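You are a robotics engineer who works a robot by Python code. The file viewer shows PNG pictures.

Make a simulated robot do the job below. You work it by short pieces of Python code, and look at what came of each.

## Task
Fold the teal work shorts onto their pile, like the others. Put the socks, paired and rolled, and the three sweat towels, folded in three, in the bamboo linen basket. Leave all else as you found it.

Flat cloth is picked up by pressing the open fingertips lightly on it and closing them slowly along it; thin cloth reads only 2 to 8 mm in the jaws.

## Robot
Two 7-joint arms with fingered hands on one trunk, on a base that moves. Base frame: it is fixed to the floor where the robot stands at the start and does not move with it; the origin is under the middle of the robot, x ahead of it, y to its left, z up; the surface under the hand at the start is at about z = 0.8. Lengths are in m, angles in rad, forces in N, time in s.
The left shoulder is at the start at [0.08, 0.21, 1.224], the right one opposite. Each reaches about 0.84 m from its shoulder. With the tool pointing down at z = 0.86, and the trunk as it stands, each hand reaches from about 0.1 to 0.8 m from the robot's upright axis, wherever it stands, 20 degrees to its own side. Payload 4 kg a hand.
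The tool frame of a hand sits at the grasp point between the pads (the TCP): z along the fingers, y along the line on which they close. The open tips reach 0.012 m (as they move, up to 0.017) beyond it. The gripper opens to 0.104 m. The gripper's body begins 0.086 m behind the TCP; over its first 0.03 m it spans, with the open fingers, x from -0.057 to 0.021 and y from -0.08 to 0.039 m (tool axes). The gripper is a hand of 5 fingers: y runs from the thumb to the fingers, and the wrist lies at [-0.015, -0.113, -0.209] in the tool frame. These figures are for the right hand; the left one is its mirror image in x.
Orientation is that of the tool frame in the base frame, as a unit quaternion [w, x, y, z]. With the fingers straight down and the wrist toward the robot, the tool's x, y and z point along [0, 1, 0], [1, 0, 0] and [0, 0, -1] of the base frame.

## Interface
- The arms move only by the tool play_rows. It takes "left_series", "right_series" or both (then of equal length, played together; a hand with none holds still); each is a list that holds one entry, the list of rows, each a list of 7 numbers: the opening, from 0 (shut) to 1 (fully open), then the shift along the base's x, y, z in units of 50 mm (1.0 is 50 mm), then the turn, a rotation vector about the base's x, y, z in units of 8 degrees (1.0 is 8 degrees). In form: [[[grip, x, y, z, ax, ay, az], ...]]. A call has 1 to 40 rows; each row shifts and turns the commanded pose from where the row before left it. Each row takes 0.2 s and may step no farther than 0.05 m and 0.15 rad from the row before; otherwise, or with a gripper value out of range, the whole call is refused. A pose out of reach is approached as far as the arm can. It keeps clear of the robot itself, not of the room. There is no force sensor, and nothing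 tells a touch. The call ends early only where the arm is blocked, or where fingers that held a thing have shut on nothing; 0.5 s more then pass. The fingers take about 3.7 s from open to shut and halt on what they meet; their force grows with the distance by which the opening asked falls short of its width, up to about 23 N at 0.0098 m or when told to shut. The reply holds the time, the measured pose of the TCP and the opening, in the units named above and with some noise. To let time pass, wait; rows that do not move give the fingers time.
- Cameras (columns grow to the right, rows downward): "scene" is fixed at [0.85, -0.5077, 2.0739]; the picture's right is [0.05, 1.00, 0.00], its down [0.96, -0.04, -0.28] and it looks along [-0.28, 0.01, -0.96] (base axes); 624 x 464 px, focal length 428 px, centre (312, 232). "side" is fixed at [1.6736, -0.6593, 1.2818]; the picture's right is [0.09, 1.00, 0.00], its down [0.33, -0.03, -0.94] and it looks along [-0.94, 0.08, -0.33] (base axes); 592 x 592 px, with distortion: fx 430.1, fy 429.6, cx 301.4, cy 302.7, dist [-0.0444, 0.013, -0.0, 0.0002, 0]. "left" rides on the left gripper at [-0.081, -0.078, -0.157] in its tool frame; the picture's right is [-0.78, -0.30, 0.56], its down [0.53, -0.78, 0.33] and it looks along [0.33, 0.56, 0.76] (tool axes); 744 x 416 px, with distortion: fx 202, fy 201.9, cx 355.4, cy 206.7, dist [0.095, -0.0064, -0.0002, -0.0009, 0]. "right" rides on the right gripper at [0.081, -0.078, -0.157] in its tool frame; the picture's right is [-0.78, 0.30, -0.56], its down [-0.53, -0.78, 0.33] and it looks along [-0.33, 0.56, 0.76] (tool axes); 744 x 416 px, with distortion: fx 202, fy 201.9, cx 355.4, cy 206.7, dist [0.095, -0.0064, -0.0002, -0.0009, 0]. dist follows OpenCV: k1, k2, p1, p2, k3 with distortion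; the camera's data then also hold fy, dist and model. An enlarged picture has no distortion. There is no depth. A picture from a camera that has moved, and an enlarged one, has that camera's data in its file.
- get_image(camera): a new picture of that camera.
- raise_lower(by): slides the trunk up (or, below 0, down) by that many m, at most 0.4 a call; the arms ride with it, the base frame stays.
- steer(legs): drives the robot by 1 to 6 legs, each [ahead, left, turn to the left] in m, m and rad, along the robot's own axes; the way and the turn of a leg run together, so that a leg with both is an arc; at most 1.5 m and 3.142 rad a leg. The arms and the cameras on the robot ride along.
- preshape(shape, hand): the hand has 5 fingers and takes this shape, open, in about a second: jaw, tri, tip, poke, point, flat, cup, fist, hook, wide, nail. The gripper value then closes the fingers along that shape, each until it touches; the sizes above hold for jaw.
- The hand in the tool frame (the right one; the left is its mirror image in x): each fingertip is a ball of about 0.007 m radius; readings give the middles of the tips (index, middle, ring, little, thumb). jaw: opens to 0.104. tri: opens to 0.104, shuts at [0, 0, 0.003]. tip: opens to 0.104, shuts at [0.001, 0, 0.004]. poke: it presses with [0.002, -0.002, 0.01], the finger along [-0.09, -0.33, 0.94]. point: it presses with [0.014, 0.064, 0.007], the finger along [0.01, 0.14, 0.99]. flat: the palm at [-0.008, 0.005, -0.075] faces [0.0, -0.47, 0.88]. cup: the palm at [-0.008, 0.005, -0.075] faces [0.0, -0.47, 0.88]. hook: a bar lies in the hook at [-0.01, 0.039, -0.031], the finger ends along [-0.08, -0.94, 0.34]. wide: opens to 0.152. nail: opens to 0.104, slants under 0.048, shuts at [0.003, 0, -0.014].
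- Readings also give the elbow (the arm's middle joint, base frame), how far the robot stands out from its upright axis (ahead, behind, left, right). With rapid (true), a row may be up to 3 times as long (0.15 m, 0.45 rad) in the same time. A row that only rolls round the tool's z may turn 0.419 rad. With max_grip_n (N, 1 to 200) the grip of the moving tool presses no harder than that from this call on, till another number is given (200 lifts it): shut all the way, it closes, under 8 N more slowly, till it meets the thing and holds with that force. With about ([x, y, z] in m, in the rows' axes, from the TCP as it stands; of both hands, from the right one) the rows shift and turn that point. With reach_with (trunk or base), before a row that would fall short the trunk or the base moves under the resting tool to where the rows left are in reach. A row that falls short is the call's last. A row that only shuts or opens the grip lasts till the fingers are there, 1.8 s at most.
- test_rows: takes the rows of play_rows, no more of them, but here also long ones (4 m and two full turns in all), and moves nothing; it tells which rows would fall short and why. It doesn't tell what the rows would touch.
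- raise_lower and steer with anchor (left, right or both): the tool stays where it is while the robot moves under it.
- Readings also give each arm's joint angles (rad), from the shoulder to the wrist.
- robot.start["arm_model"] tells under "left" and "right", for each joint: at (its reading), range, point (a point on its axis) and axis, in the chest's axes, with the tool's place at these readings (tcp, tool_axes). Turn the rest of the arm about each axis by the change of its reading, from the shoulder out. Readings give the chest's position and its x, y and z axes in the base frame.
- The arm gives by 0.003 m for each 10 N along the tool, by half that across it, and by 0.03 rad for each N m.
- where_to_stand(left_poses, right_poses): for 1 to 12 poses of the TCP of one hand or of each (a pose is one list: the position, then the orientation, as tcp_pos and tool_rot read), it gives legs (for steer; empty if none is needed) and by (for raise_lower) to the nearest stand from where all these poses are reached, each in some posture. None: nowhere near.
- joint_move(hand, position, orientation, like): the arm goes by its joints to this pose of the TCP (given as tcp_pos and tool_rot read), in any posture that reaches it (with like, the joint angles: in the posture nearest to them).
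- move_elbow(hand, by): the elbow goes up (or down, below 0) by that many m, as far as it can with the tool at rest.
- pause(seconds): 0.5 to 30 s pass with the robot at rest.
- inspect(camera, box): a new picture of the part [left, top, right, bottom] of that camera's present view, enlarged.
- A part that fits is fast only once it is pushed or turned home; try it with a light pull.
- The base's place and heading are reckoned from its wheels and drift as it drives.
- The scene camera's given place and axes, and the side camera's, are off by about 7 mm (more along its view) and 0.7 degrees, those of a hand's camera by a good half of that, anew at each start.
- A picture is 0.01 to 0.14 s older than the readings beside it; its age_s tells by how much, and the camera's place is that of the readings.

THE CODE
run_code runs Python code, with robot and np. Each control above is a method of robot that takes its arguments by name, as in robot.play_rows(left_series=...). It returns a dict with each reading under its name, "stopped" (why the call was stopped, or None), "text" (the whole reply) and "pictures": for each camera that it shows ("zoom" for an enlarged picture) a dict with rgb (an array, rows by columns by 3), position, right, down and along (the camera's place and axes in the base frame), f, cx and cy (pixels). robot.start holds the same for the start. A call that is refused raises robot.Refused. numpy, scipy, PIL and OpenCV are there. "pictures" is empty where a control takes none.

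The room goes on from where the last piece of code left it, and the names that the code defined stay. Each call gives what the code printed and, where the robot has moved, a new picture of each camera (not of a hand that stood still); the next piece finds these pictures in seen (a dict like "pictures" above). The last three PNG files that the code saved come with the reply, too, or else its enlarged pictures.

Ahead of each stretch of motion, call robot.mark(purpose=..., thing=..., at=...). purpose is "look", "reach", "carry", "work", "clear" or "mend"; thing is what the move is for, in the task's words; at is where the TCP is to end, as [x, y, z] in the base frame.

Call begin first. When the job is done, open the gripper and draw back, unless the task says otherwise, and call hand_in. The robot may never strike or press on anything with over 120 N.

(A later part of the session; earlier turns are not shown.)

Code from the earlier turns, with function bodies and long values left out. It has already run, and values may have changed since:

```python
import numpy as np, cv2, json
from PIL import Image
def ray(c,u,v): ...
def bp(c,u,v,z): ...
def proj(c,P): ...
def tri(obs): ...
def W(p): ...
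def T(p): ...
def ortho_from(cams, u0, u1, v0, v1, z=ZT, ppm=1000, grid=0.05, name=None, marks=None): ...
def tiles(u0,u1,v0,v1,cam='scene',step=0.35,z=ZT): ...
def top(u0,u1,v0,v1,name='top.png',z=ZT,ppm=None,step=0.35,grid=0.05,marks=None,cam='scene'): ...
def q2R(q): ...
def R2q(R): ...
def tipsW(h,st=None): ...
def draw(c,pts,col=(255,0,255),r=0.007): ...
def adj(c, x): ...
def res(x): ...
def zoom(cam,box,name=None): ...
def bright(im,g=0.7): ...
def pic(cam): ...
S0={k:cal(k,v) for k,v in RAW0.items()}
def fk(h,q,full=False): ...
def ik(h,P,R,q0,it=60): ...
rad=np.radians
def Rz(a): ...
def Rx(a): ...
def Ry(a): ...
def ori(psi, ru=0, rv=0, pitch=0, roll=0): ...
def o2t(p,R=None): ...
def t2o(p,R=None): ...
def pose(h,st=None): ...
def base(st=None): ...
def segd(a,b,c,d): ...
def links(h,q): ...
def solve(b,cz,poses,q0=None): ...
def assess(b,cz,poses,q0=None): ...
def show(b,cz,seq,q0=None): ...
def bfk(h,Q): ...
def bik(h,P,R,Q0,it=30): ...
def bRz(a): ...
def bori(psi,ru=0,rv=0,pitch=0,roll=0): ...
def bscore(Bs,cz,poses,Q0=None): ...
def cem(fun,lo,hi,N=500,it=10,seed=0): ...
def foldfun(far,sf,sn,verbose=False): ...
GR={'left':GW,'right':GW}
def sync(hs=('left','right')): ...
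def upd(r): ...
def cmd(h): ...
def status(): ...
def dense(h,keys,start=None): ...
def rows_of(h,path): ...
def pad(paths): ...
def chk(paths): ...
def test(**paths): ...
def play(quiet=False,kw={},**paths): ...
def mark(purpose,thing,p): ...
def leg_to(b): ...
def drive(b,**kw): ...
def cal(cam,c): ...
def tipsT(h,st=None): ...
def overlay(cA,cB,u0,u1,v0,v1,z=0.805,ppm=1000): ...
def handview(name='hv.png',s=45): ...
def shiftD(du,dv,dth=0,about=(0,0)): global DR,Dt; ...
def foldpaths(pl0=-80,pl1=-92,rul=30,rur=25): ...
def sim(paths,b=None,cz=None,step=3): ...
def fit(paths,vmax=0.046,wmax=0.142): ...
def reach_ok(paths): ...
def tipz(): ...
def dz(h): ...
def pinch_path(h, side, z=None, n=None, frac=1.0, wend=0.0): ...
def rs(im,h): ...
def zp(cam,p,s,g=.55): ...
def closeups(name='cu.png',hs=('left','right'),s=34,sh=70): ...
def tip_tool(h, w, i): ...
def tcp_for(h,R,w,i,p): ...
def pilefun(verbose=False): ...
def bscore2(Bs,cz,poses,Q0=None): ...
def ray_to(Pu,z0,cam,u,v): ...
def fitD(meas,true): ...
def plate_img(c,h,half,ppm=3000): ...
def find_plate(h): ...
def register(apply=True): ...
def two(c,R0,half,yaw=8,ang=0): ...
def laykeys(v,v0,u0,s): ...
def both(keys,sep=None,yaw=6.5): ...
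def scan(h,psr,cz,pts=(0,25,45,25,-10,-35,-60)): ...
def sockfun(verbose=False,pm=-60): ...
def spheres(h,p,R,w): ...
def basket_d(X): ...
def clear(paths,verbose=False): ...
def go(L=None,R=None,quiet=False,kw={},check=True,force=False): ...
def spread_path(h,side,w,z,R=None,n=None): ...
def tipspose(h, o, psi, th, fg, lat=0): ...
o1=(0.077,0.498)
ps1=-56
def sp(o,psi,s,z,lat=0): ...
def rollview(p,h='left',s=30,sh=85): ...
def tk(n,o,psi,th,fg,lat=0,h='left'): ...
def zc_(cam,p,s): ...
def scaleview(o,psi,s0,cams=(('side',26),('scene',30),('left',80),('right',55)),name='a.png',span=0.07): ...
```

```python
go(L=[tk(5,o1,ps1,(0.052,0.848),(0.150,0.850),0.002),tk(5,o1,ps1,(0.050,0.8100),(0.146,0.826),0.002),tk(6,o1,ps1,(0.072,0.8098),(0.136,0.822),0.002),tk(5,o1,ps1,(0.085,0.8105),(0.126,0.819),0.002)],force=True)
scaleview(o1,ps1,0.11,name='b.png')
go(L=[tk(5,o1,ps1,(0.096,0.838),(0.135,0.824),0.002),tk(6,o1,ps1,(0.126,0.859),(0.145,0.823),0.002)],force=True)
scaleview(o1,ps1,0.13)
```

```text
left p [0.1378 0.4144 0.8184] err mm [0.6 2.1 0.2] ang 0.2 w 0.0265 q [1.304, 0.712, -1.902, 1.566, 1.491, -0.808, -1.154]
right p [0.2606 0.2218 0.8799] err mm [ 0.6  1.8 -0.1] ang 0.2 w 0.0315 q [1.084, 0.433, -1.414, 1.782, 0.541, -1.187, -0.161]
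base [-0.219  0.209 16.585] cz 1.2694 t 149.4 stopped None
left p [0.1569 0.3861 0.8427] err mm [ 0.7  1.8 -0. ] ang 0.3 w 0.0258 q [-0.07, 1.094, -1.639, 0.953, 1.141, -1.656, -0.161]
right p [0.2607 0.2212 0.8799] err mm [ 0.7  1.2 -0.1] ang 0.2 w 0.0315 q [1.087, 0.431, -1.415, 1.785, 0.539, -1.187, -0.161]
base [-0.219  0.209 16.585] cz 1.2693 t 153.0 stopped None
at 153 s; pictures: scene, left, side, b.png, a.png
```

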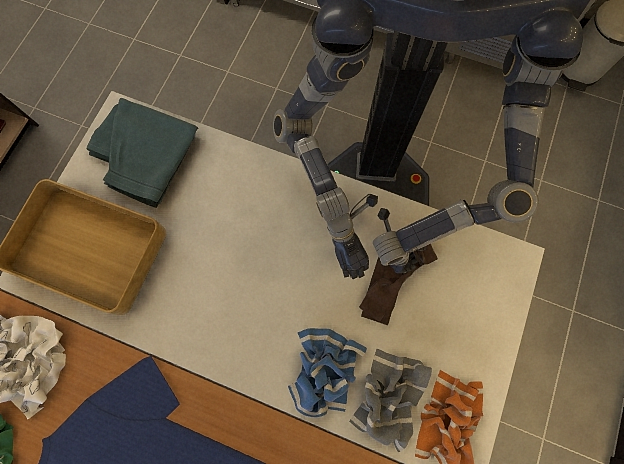

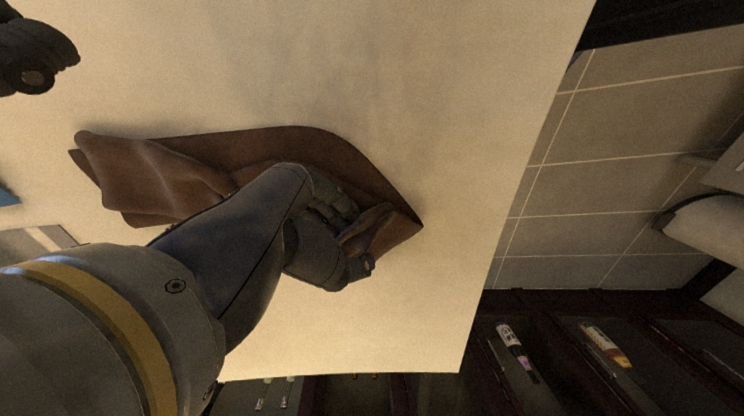

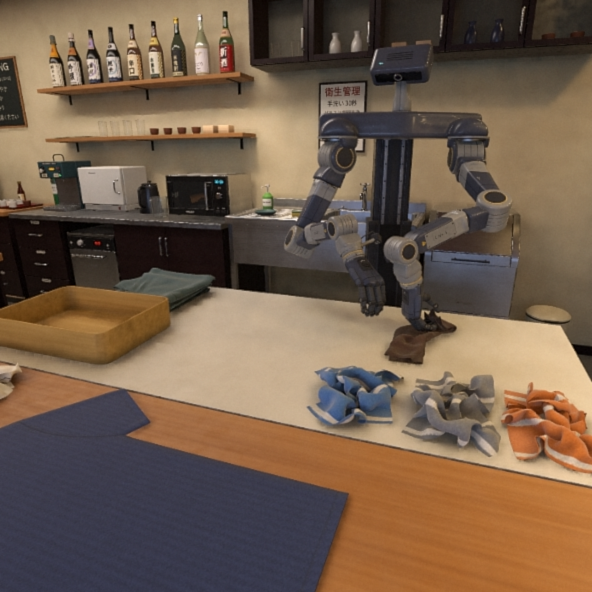

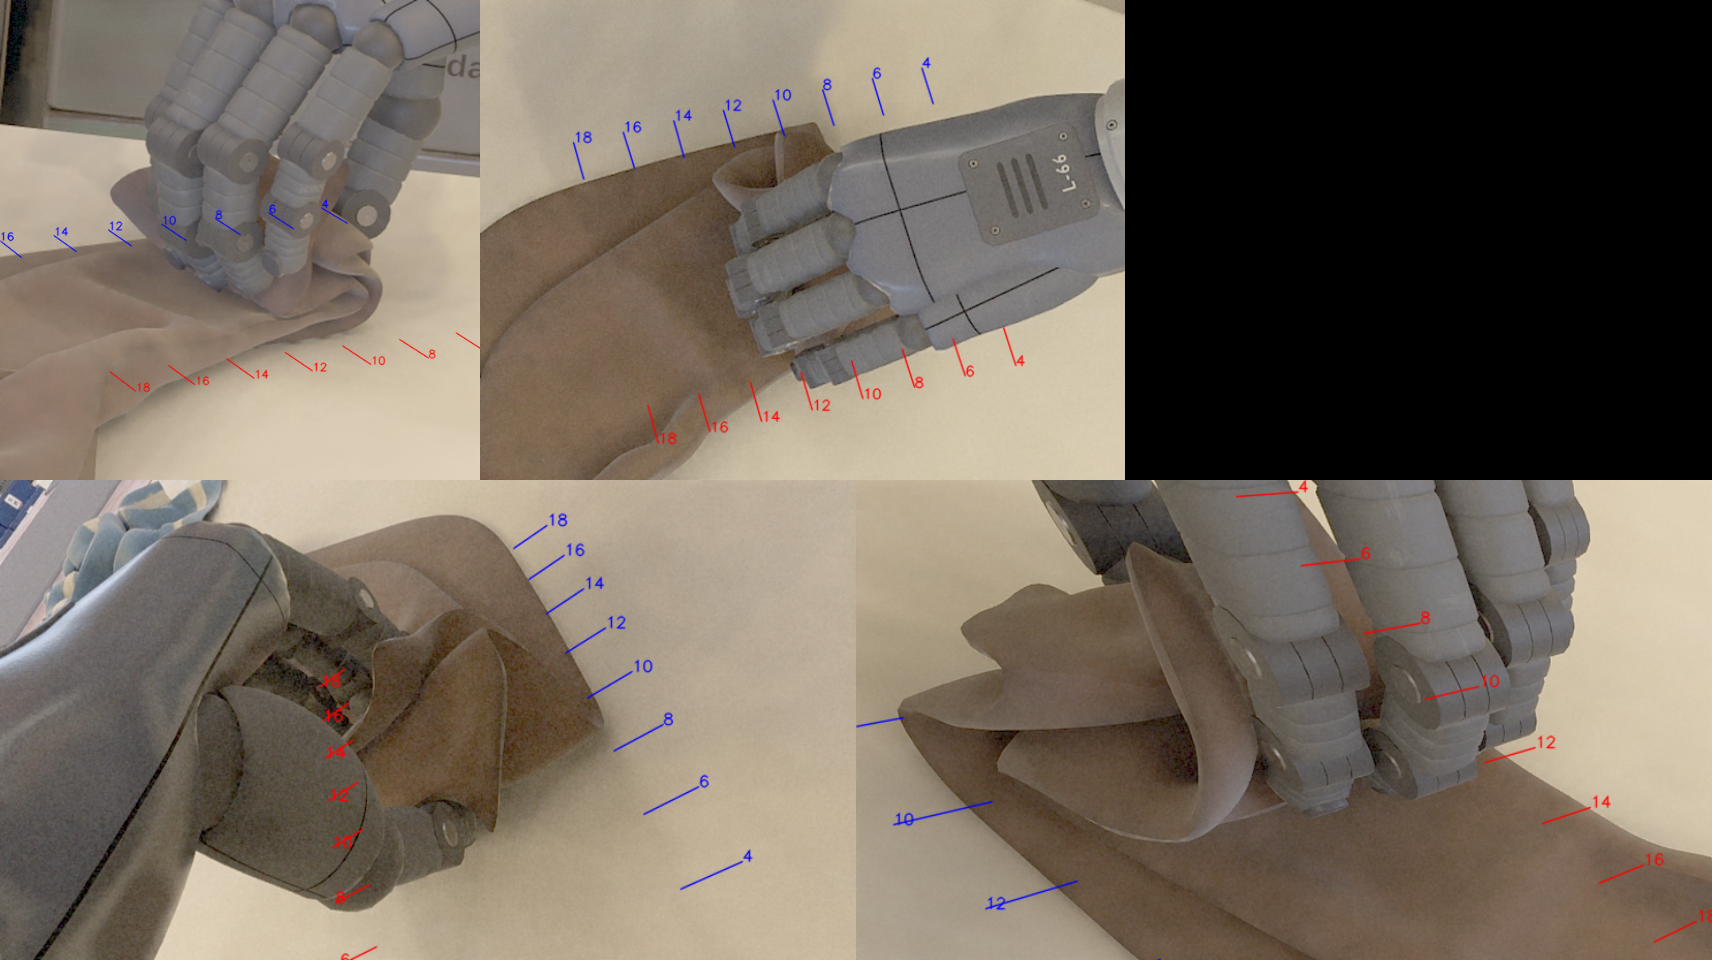

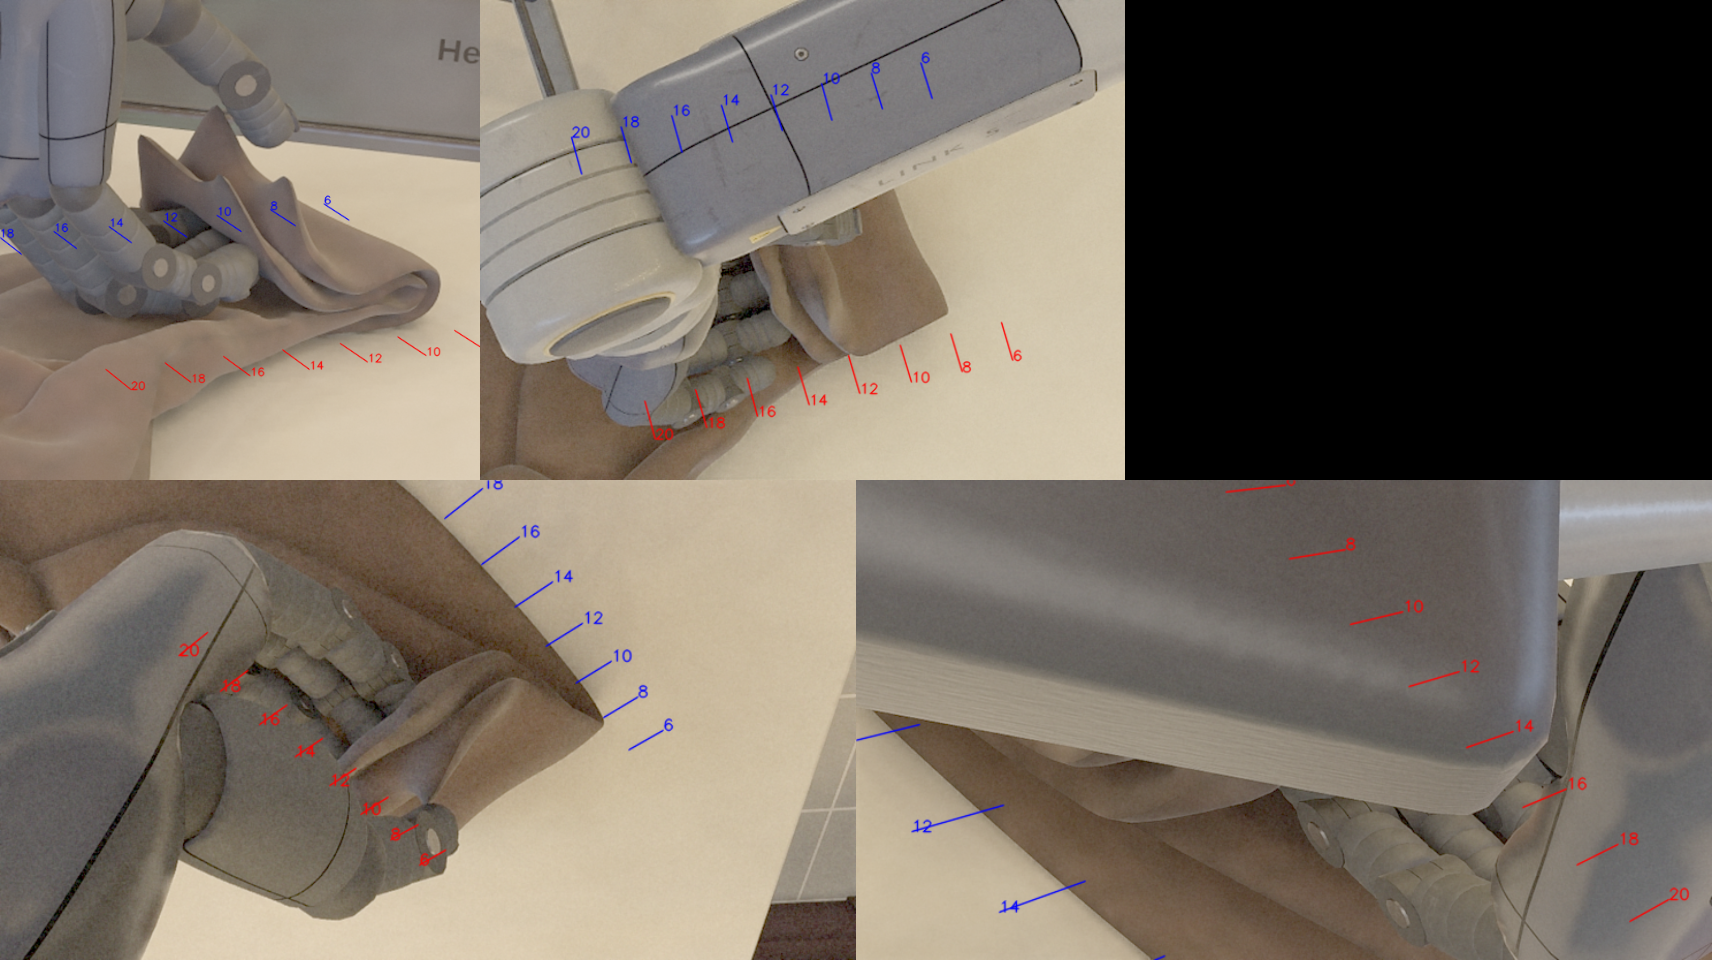

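```python
def go(L=None,R=None,quiet=False,kw={},check=True,force=False,zmin=0.001):
    paths={}
    if L:paths['left']=dense('left',L)
    if R:paths['right']=dense('right',R)
    paths=fit(paths);G,Z,Bk=clear(paths)
    if not force and (G.min()<0.008 or Z.min()<zmin or Bk.min()<0.004): raise RuntimeError(f'clearance: hands {G.min():.3f}@{G.argmin()} table {Z.min():.3f}@{Z.argmin()} basket {Bk.min():.3f}@{Bk.argmin()}; nothing moved')
    if check and not reach_ok(paths): raise RuntimeError('out of reach; nothing moved')
    return play(quiet=quiet,kw=kw,**paths)
def spheres(h,p,R,w):
    s=1 if h=='right' else -1;S=[]
    for x,dz_ in((0.006,0),(-0.011,0),(-0.028,-.004),(-0.044,-.015)):
        S+=[(x,w/2+.007,.004+dz_,.007),(x,w/2.6+.02,-.013+dz_,.009),(x,w/4+.032,-.037+dz_*.5,.011),(x,w/8+.03,-.06,.011),(x,.026,-.08,.014)]
    S+=[(0,-w/2-.008,.003,.007),(0,-w/2.5-.02,-.025,.011),(0,-w/4-.03,-.05,.013),(0,-.04,-.075,.019)]
    S+=[(0.003,0,-.095,.022),(-.035,0,-.095,.022),(-.015,-.03,-.112,.033),(-.015,-.056,-.133,.037),(-.015,-.082,-.168,.038),(-.015,-.113,-.209,.055),(.081,-.078,-.157,.024),(.045,-.078,-.16,.012)]
    S=np.array(S);S[:,0]*=s;return S[:,:3]@R.T+p,S[:,3]
print(clear(dict(left=[(*cmd('left'),GR['left'])]))[0])
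la=0.002
go(L=[tk(4,o1,ps1,(0.128,0.862),(0.168,0.828),la),tk(5,o1,ps1,(0.105,0.866),(0.172,0.858),la),tk(4,o1,ps1,(0.064,0.842),(0.134,0.858),la),tk(5,o1,ps1,(0.060,0.8095),(0.131,0.8175),la)],
   R=[(8,[0.25,0.12,0.875],ori(55),None)],force=True)
tipz();scaleview(o1,ps1,0.11)
```

```text
[0.0188]
left p [0.1325 0.4228 0.8171] err mm [0.7 2.5 0.1] ang 0.3 w 0.0566 q [1.258, 0.754, -1.899, 1.602, 1.365, -0.833, -0.995]
right p [0.2504 0.1211 0.8748] err mm [ 0.4  1.1 -0.2] ang 0.2 w 0.0315 q [1.576, 0.438, -1.562, 1.827, 0.801, -1.26, -0.586]
base [-0.219  0.209 16.585] cz 1.2691 t 157.4 stopped None
left tips z [0.8181 0.8173 0.8216 0.834  0.8099] tool z [0.0036, 0.0043, 0.0001, -0.0122, 0.0025]
right tips z [0.8704 0.8708 0.8739 0.8869 0.8726] tool z [0.0044, 0.004, 0.0009, -0.0121, 0.0022]
at 157 s; pictures: scene, right, left, side, a.png
```

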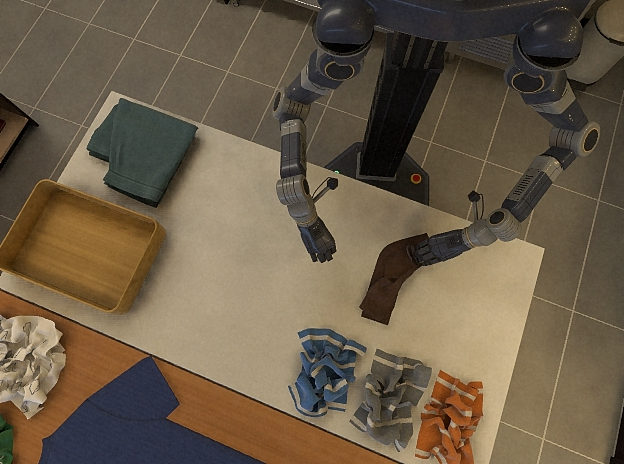

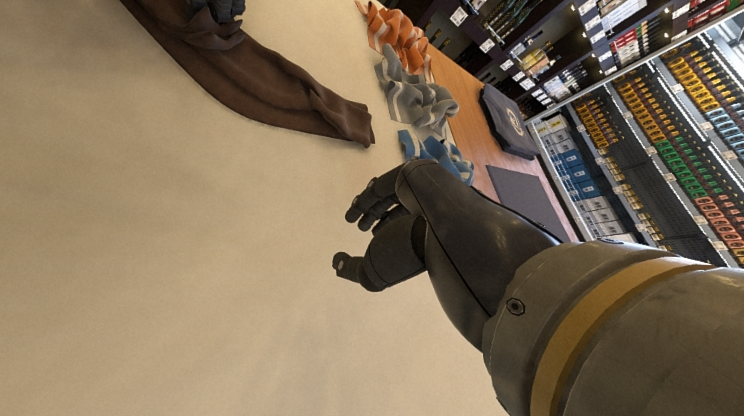

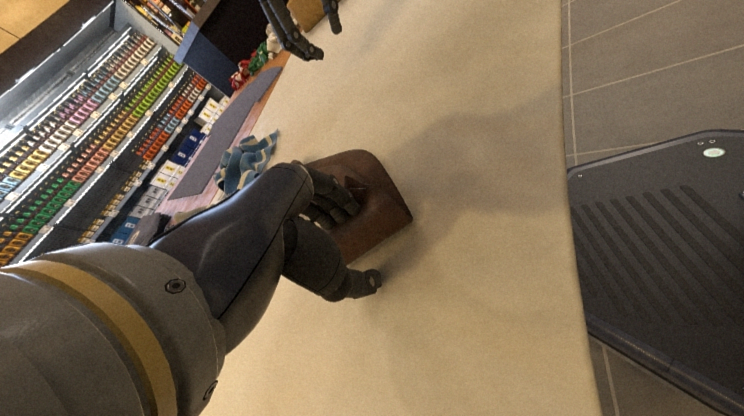

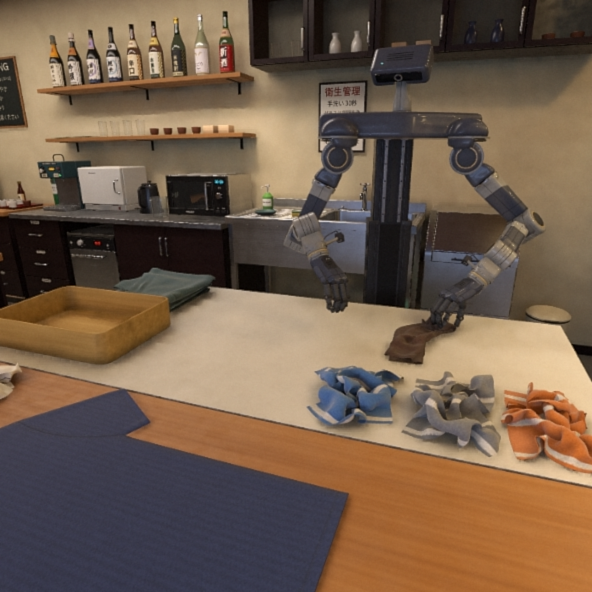

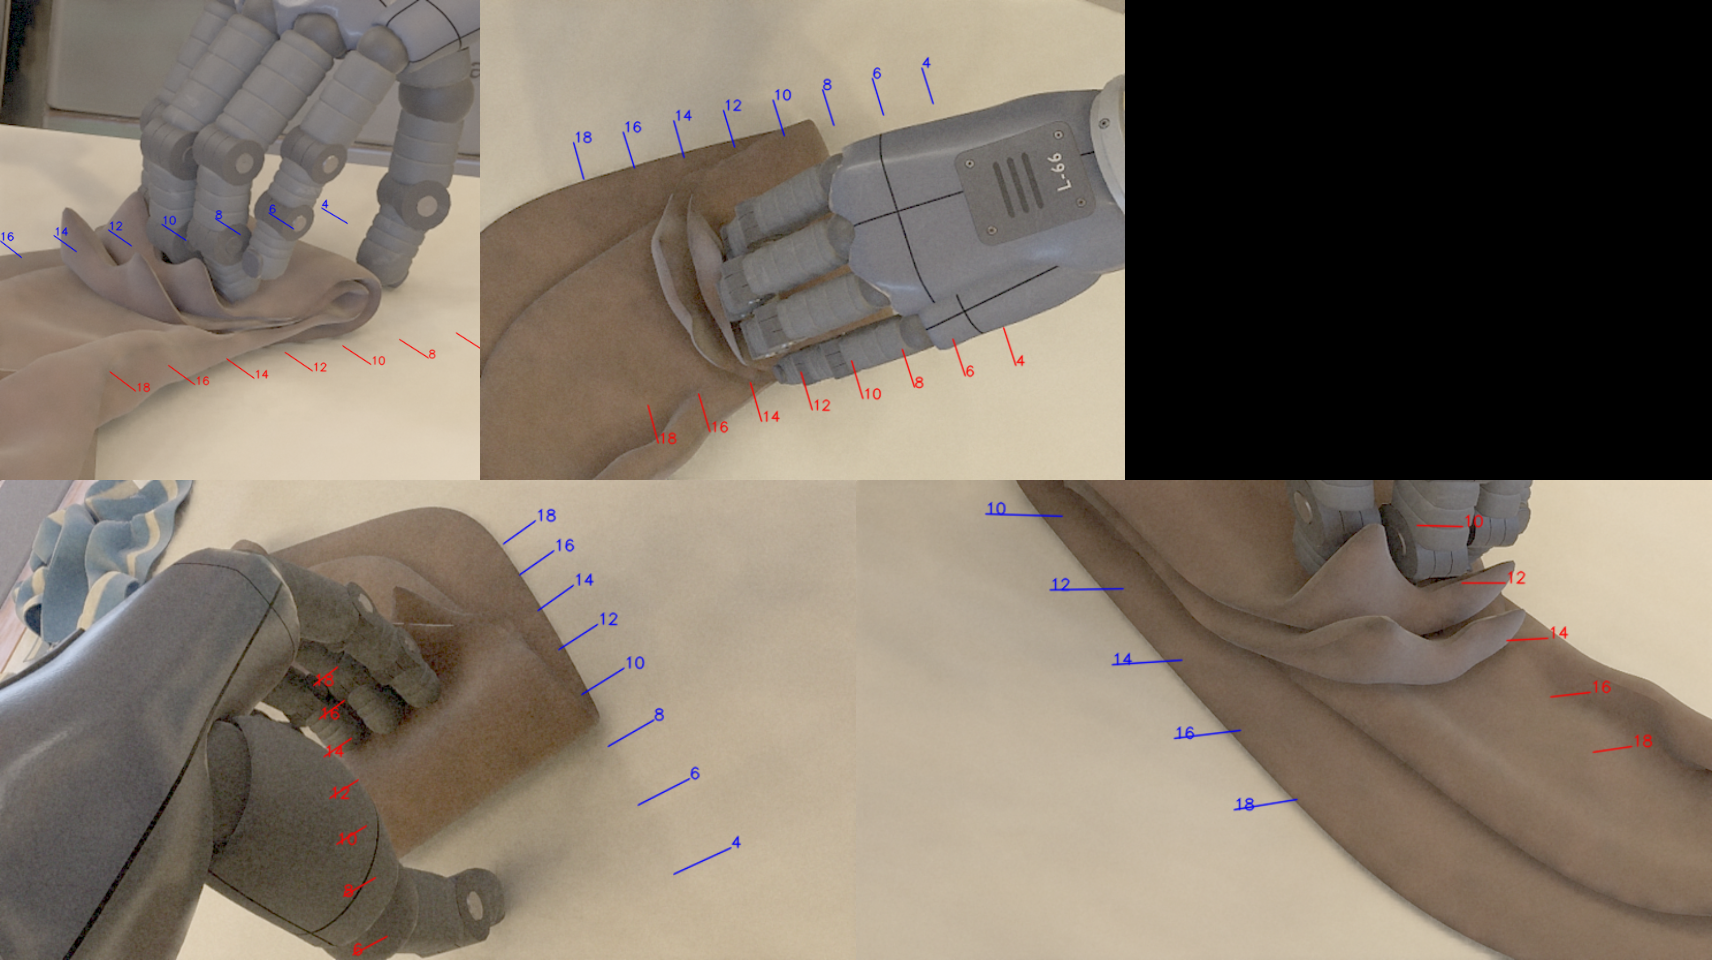

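```python
go(L=[tk(5,o1,ps1,(0.081,0.8088),(0.131,0.8152),la),tk(3,o1,ps1,(0.090,0.818),(0.131,0.8152),la),tk(3,o1,ps1,(0.099,0.829),(0.131,0.8155),la)])
tipz();scaleview(o1,ps1,0.11)
```

```text
left p [0.1445 0.405  0.8253] err mm [ 0.8  2.3 -0.2] ang 0.5 w 0.0188 q [0.677, 0.916, -1.726, 1.559, 0.997, -1.175, -0.304]
right p [0.251  0.1207 0.8746] err mm [ 1.   0.7 -0.4] ang 0.2 w 0.0315 q [1.581, 0.45, -1.576, 1.829, 0.806, -1.25, -0.579]
base [-0.219  0.209 16.585] cz 1.2693 t 160.1 stopped None
left tips z [0.818  0.8176 0.8204 0.8311 0.828 ] tool z [0.0023, 0.0022, 0.0005, -0.0119, 0.0022]
right tips z [0.8702 0.8706 0.8737 0.8867 0.8724] tool z [0.0044, 0.004, 0.0009, -0.0121, 0.0022]
at 161 s; pictures: scene, left, side, a.png
```

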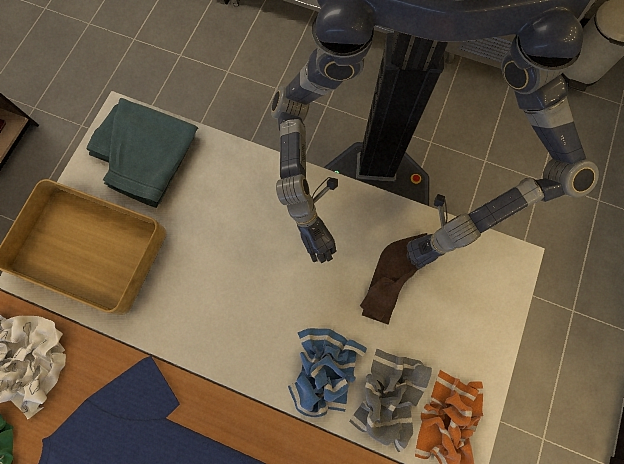

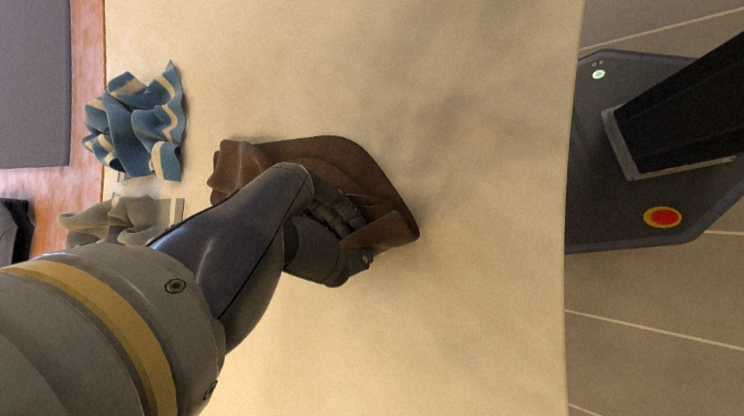

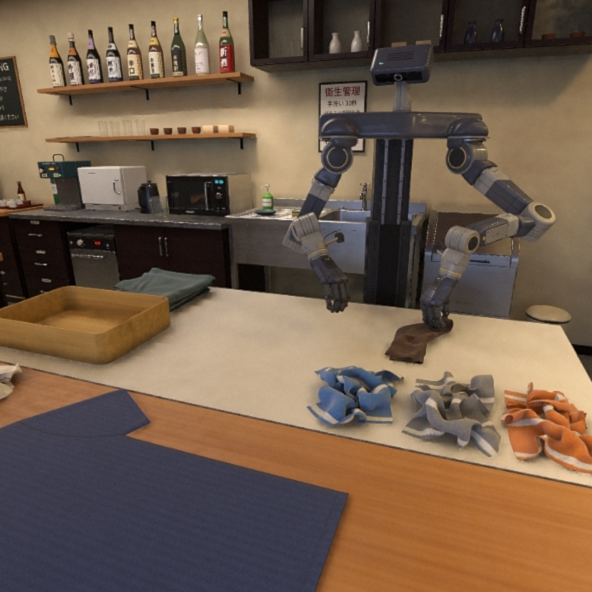

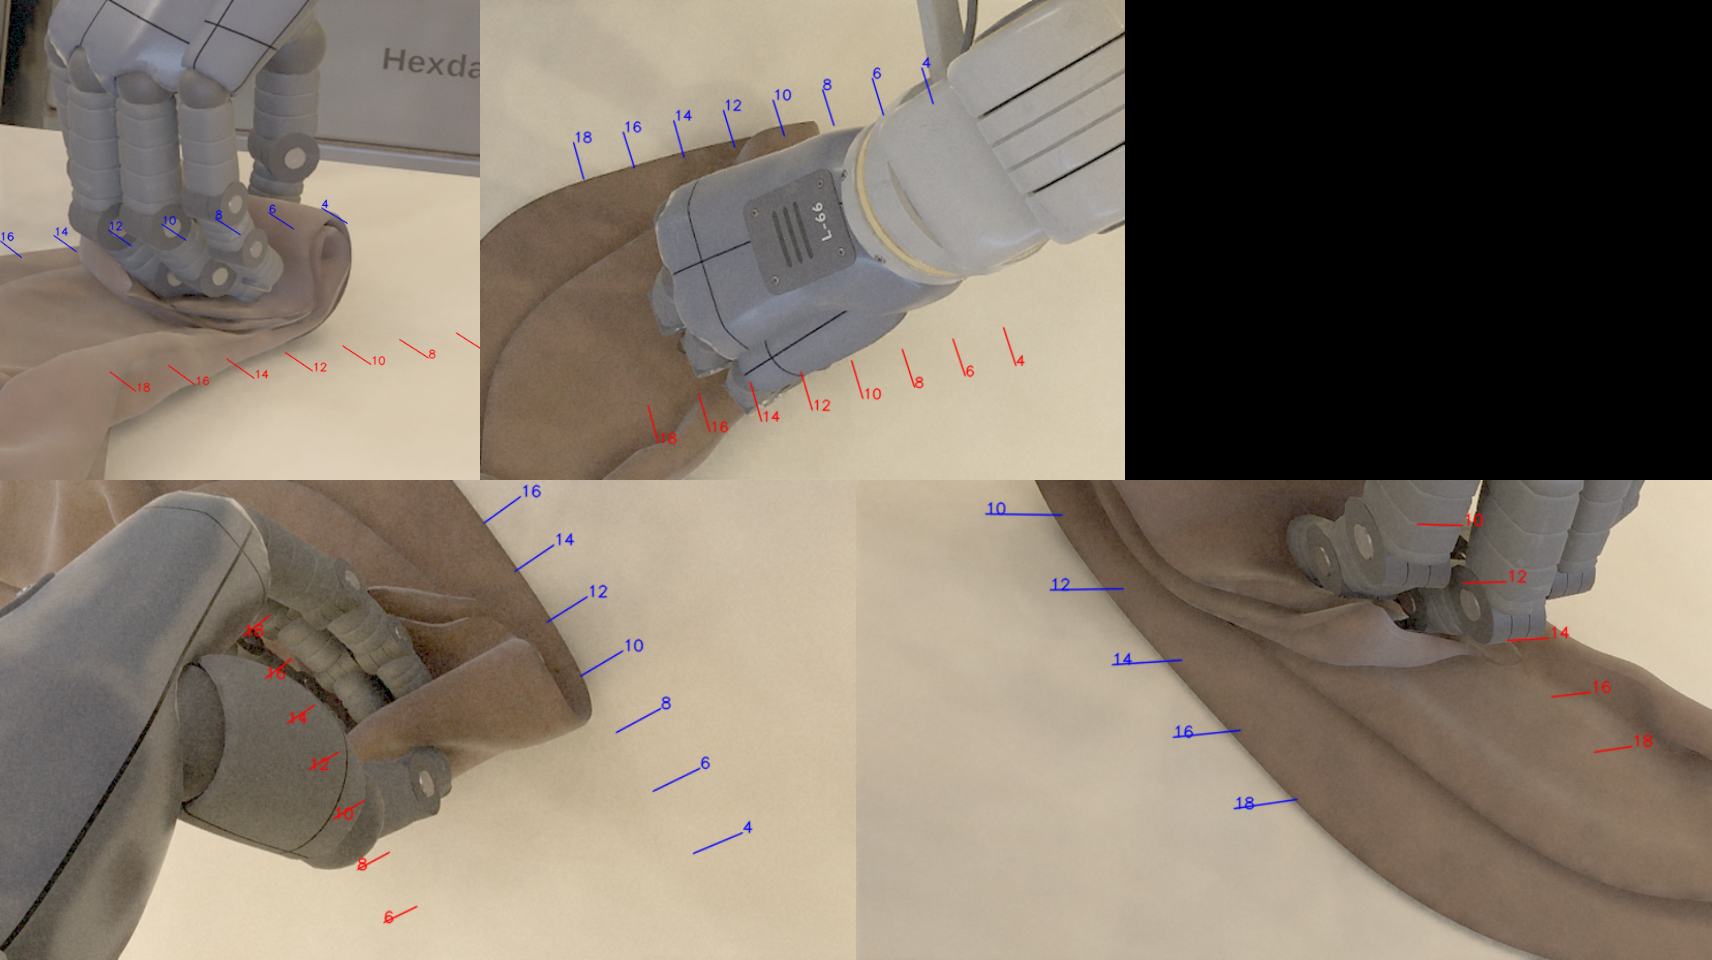

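```python
go(L=[tk(3,o1,ps1,(0.112,0.839),(0.141,0.820),la),tk(4,o1,ps1,(0.128,0.841),(0.168,0.822),la),tk(4,o1,ps1,(0.141,0.834),(0.192,0.822),la)])
tipz();scaleview(o1,ps1,0.14)
```

```text
left p [0.1728 0.363  0.8314] err mm [ 0.6  2.5 -0. ] ang 0.3 w 0.0378 q [0.628, 0.867, -1.663, 1.527, 1.007, -1.054, -0.335]
right p [0.2505 0.121  0.8747] err mm [ 0.5  1.  -0.3] ang 0.3 w 0.0315 q [1.581, 0.449, -1.576, 1.827, 0.808, -1.248, -0.579]
base [-0.219  0.209 16.585] cz 1.2696 t 163.3 stopped None
left tips z [0.8223 0.8226 0.8258 0.8372 0.8337] tool z [0.0041, 0.0036, 0.0002, -0.0119, 0.0032]
right tips z [0.8703 0.8707 0.8737 0.8867 0.8725] tool z [0.0044, 0.004, 0.0009, -0.0121, 0.0022]
at 163 s; pictures: scene, left, side, a.png
```

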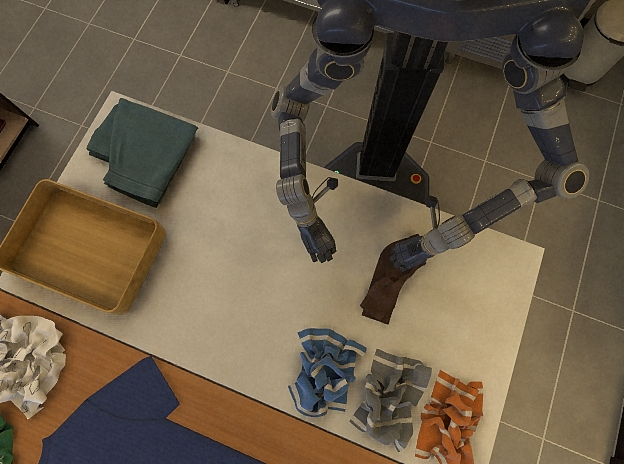

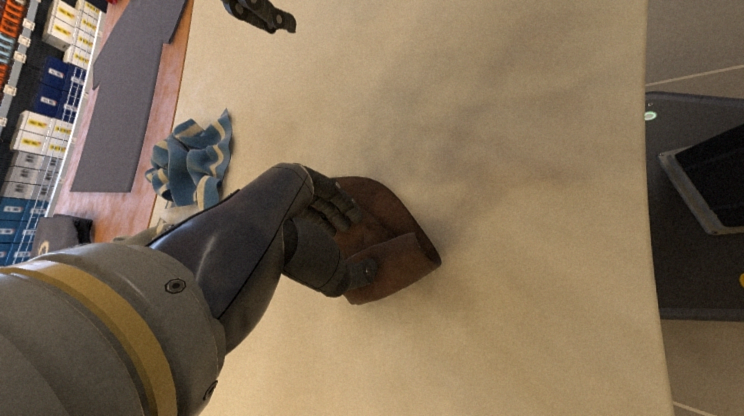

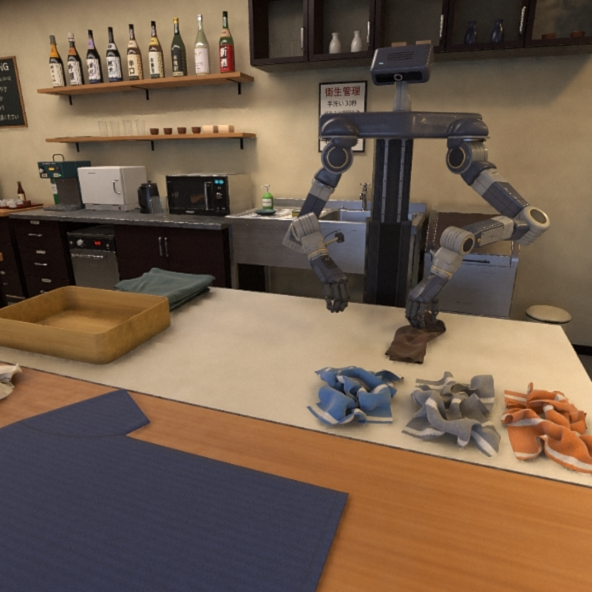

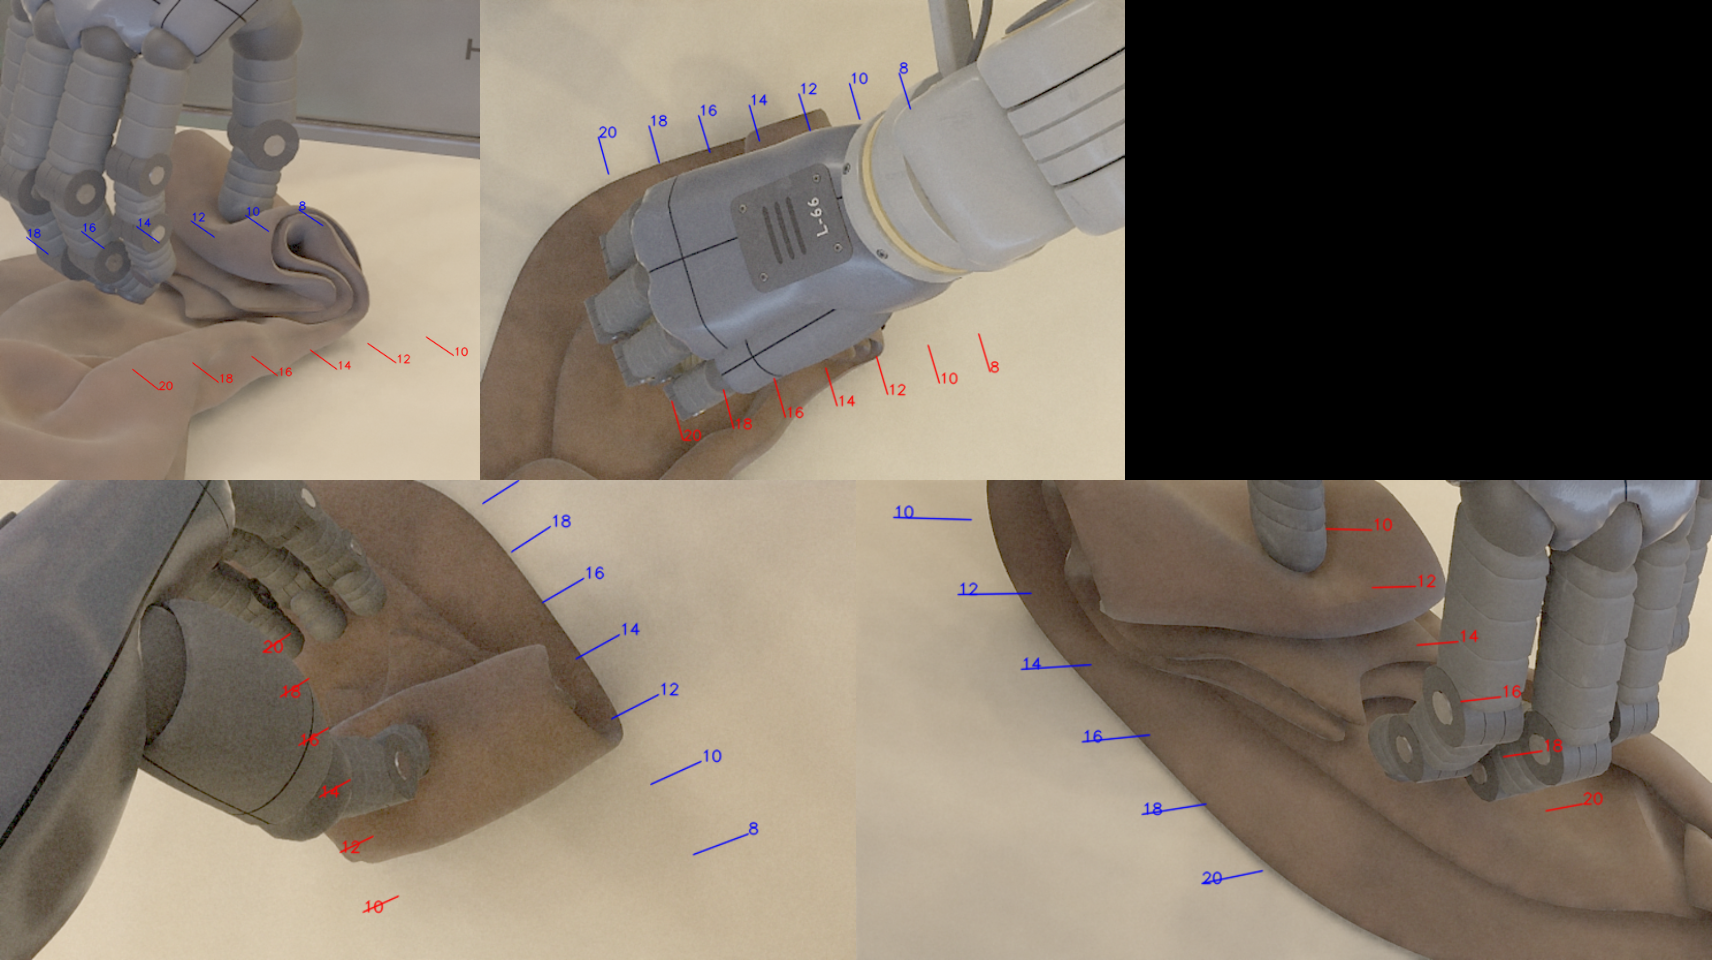

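```python
go(L=[tk(3,o1,ps1,(0.146,0.833),(0.193,0.842),la),tk(4,o1,ps1,(0.147,0.832),(0.172,0.853),la),tk(4,o1,ps1,(0.146,0.833),(0.164,0.834),la),
      tk(3,o1,ps1,(0.130,0.850),(0.162,0.829),la),tk(5,o1,ps1,(0.100,0.836),(0.162,0.829),la),tk(4,o1,ps1,(0.096,0.8092),(0.162,0.829),la)])
tipz();scaleview(o1,ps1,0.14)
```

```text
left p [0.1507 0.3965 0.8273] err mm [0.5 3.5 4.9] ang 0.5 w 0.0528 q [1.271, 0.689, -1.887, 1.546, 1.562, -0.764, -1.208]
right p [0.2496 0.1212 0.875 ] err mm [-0.4  1.2  0. ] ang 0.1 w 0.0315 q [1.574, 0.45, -1.573, 1.824, 0.808, -1.248, -0.578]
base [-0.219  0.209 16.585] cz 1.2695 t 169.2 stopped None
left tips z [0.8343 0.8341 0.8375 0.8494 0.8143] tool z [0.0034, 0.0038, 0.0004, -0.0114, 0.0029]
right tips z [0.8706 0.871  0.8741 0.8871 0.8728] tool z [0.0044, 0.004, 0.0009, -0.0121, 0.0022]
at 169 s; pictures: scene, left, side, a.png
```

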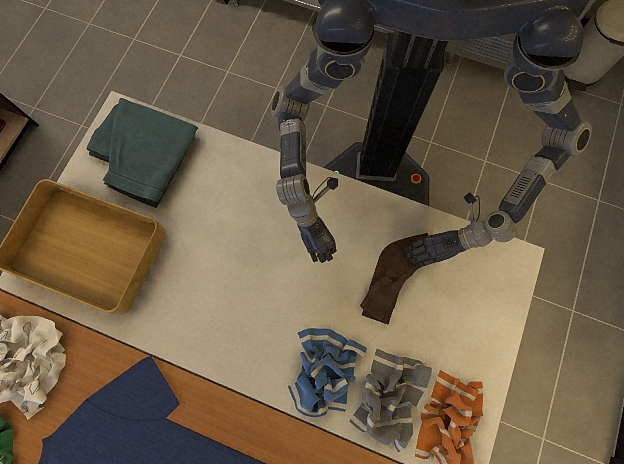

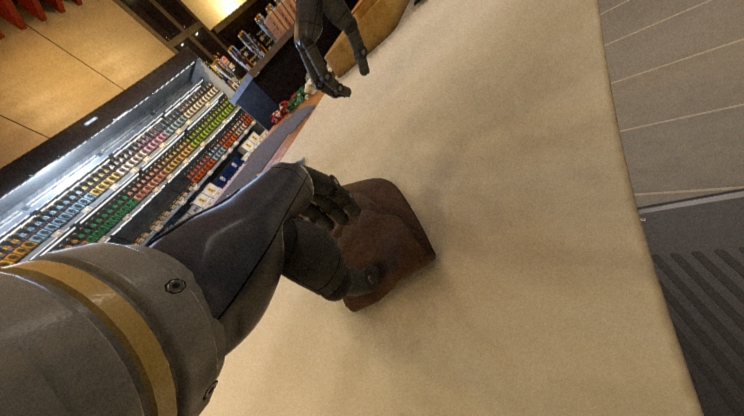

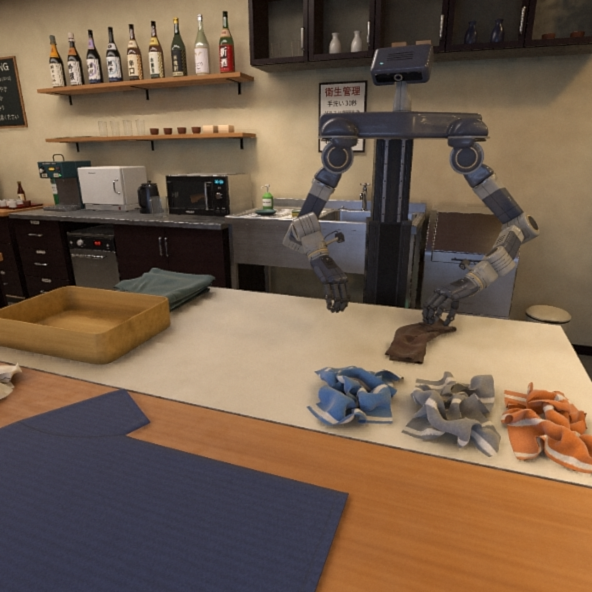

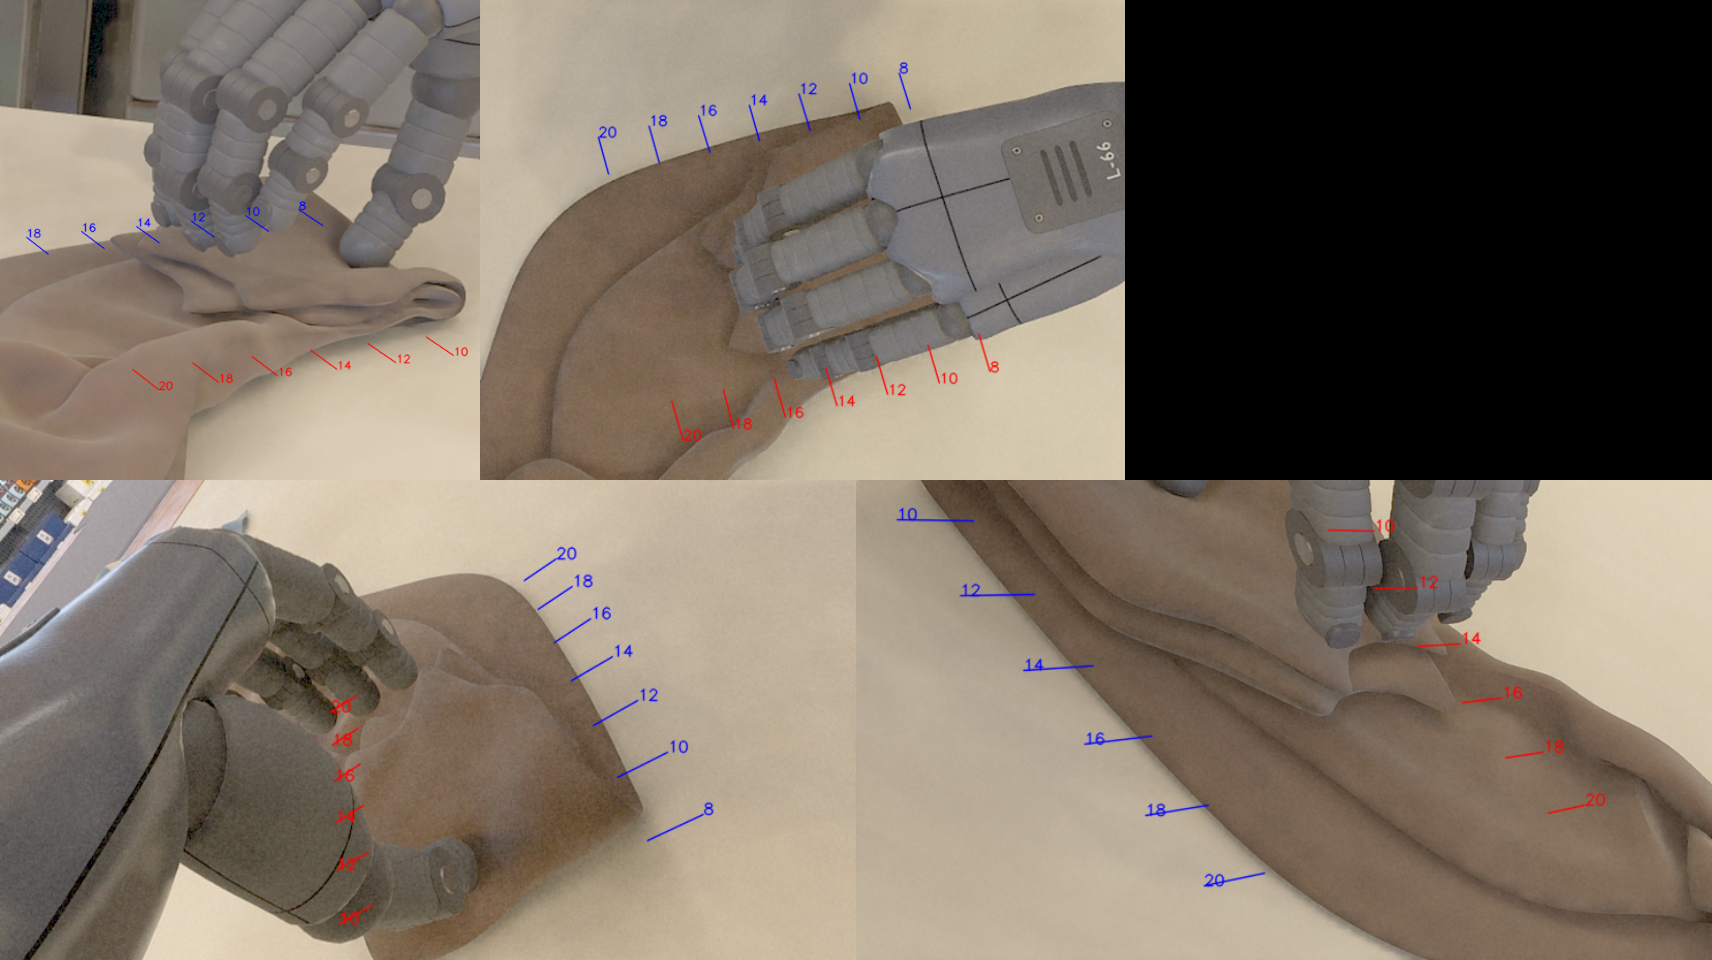

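```python
mark('mend','socks',sp(o1,ps1,0.17,0.83))
la=-0.004
go(L=[tk(3,o1,ps1,(0.088,0.833),(0.155,0.836),la),tk(3,o1,ps1,(0.066,0.828),(0.142,0.830),la),tk(3,o1,ps1,(0.064,0.8092),(0.141,0.8152),la),
      tk(5,o1,ps1,(0.084,0.8088),(0.141,0.8150),la),tk(3,o1,ps1,(0.093,0.819),(0.141,0.8150),la),tk(3,o1,ps1,(0.104,0.832),(0.141,0.8152),la),tk(2,o1,ps1,(0.111,0.828),(0.141,0.8152),la)])
scaleview(o1,ps1,0.13)
```

```text
left p [0.145  0.3925 0.8248] err mm [ 0.1  2.2 -0.1] ang 0.3 w 0.0167 q [0.628, 0.958, -1.763, 1.557, 1.018, -1.134, -0.239]
right p [0.2503 0.121  0.8749] err mm [ 0.3  1.  -0.1] ang 0.3 w 0.0315 q [1.58, 0.45, -1.574, 1.829, 0.808, -1.251, -0.578]
base [-0.219  0.209 16.585] cz 1.2688 t 174.3 stopped None
at 174 s; pictures: scene, left, side, a.png
```

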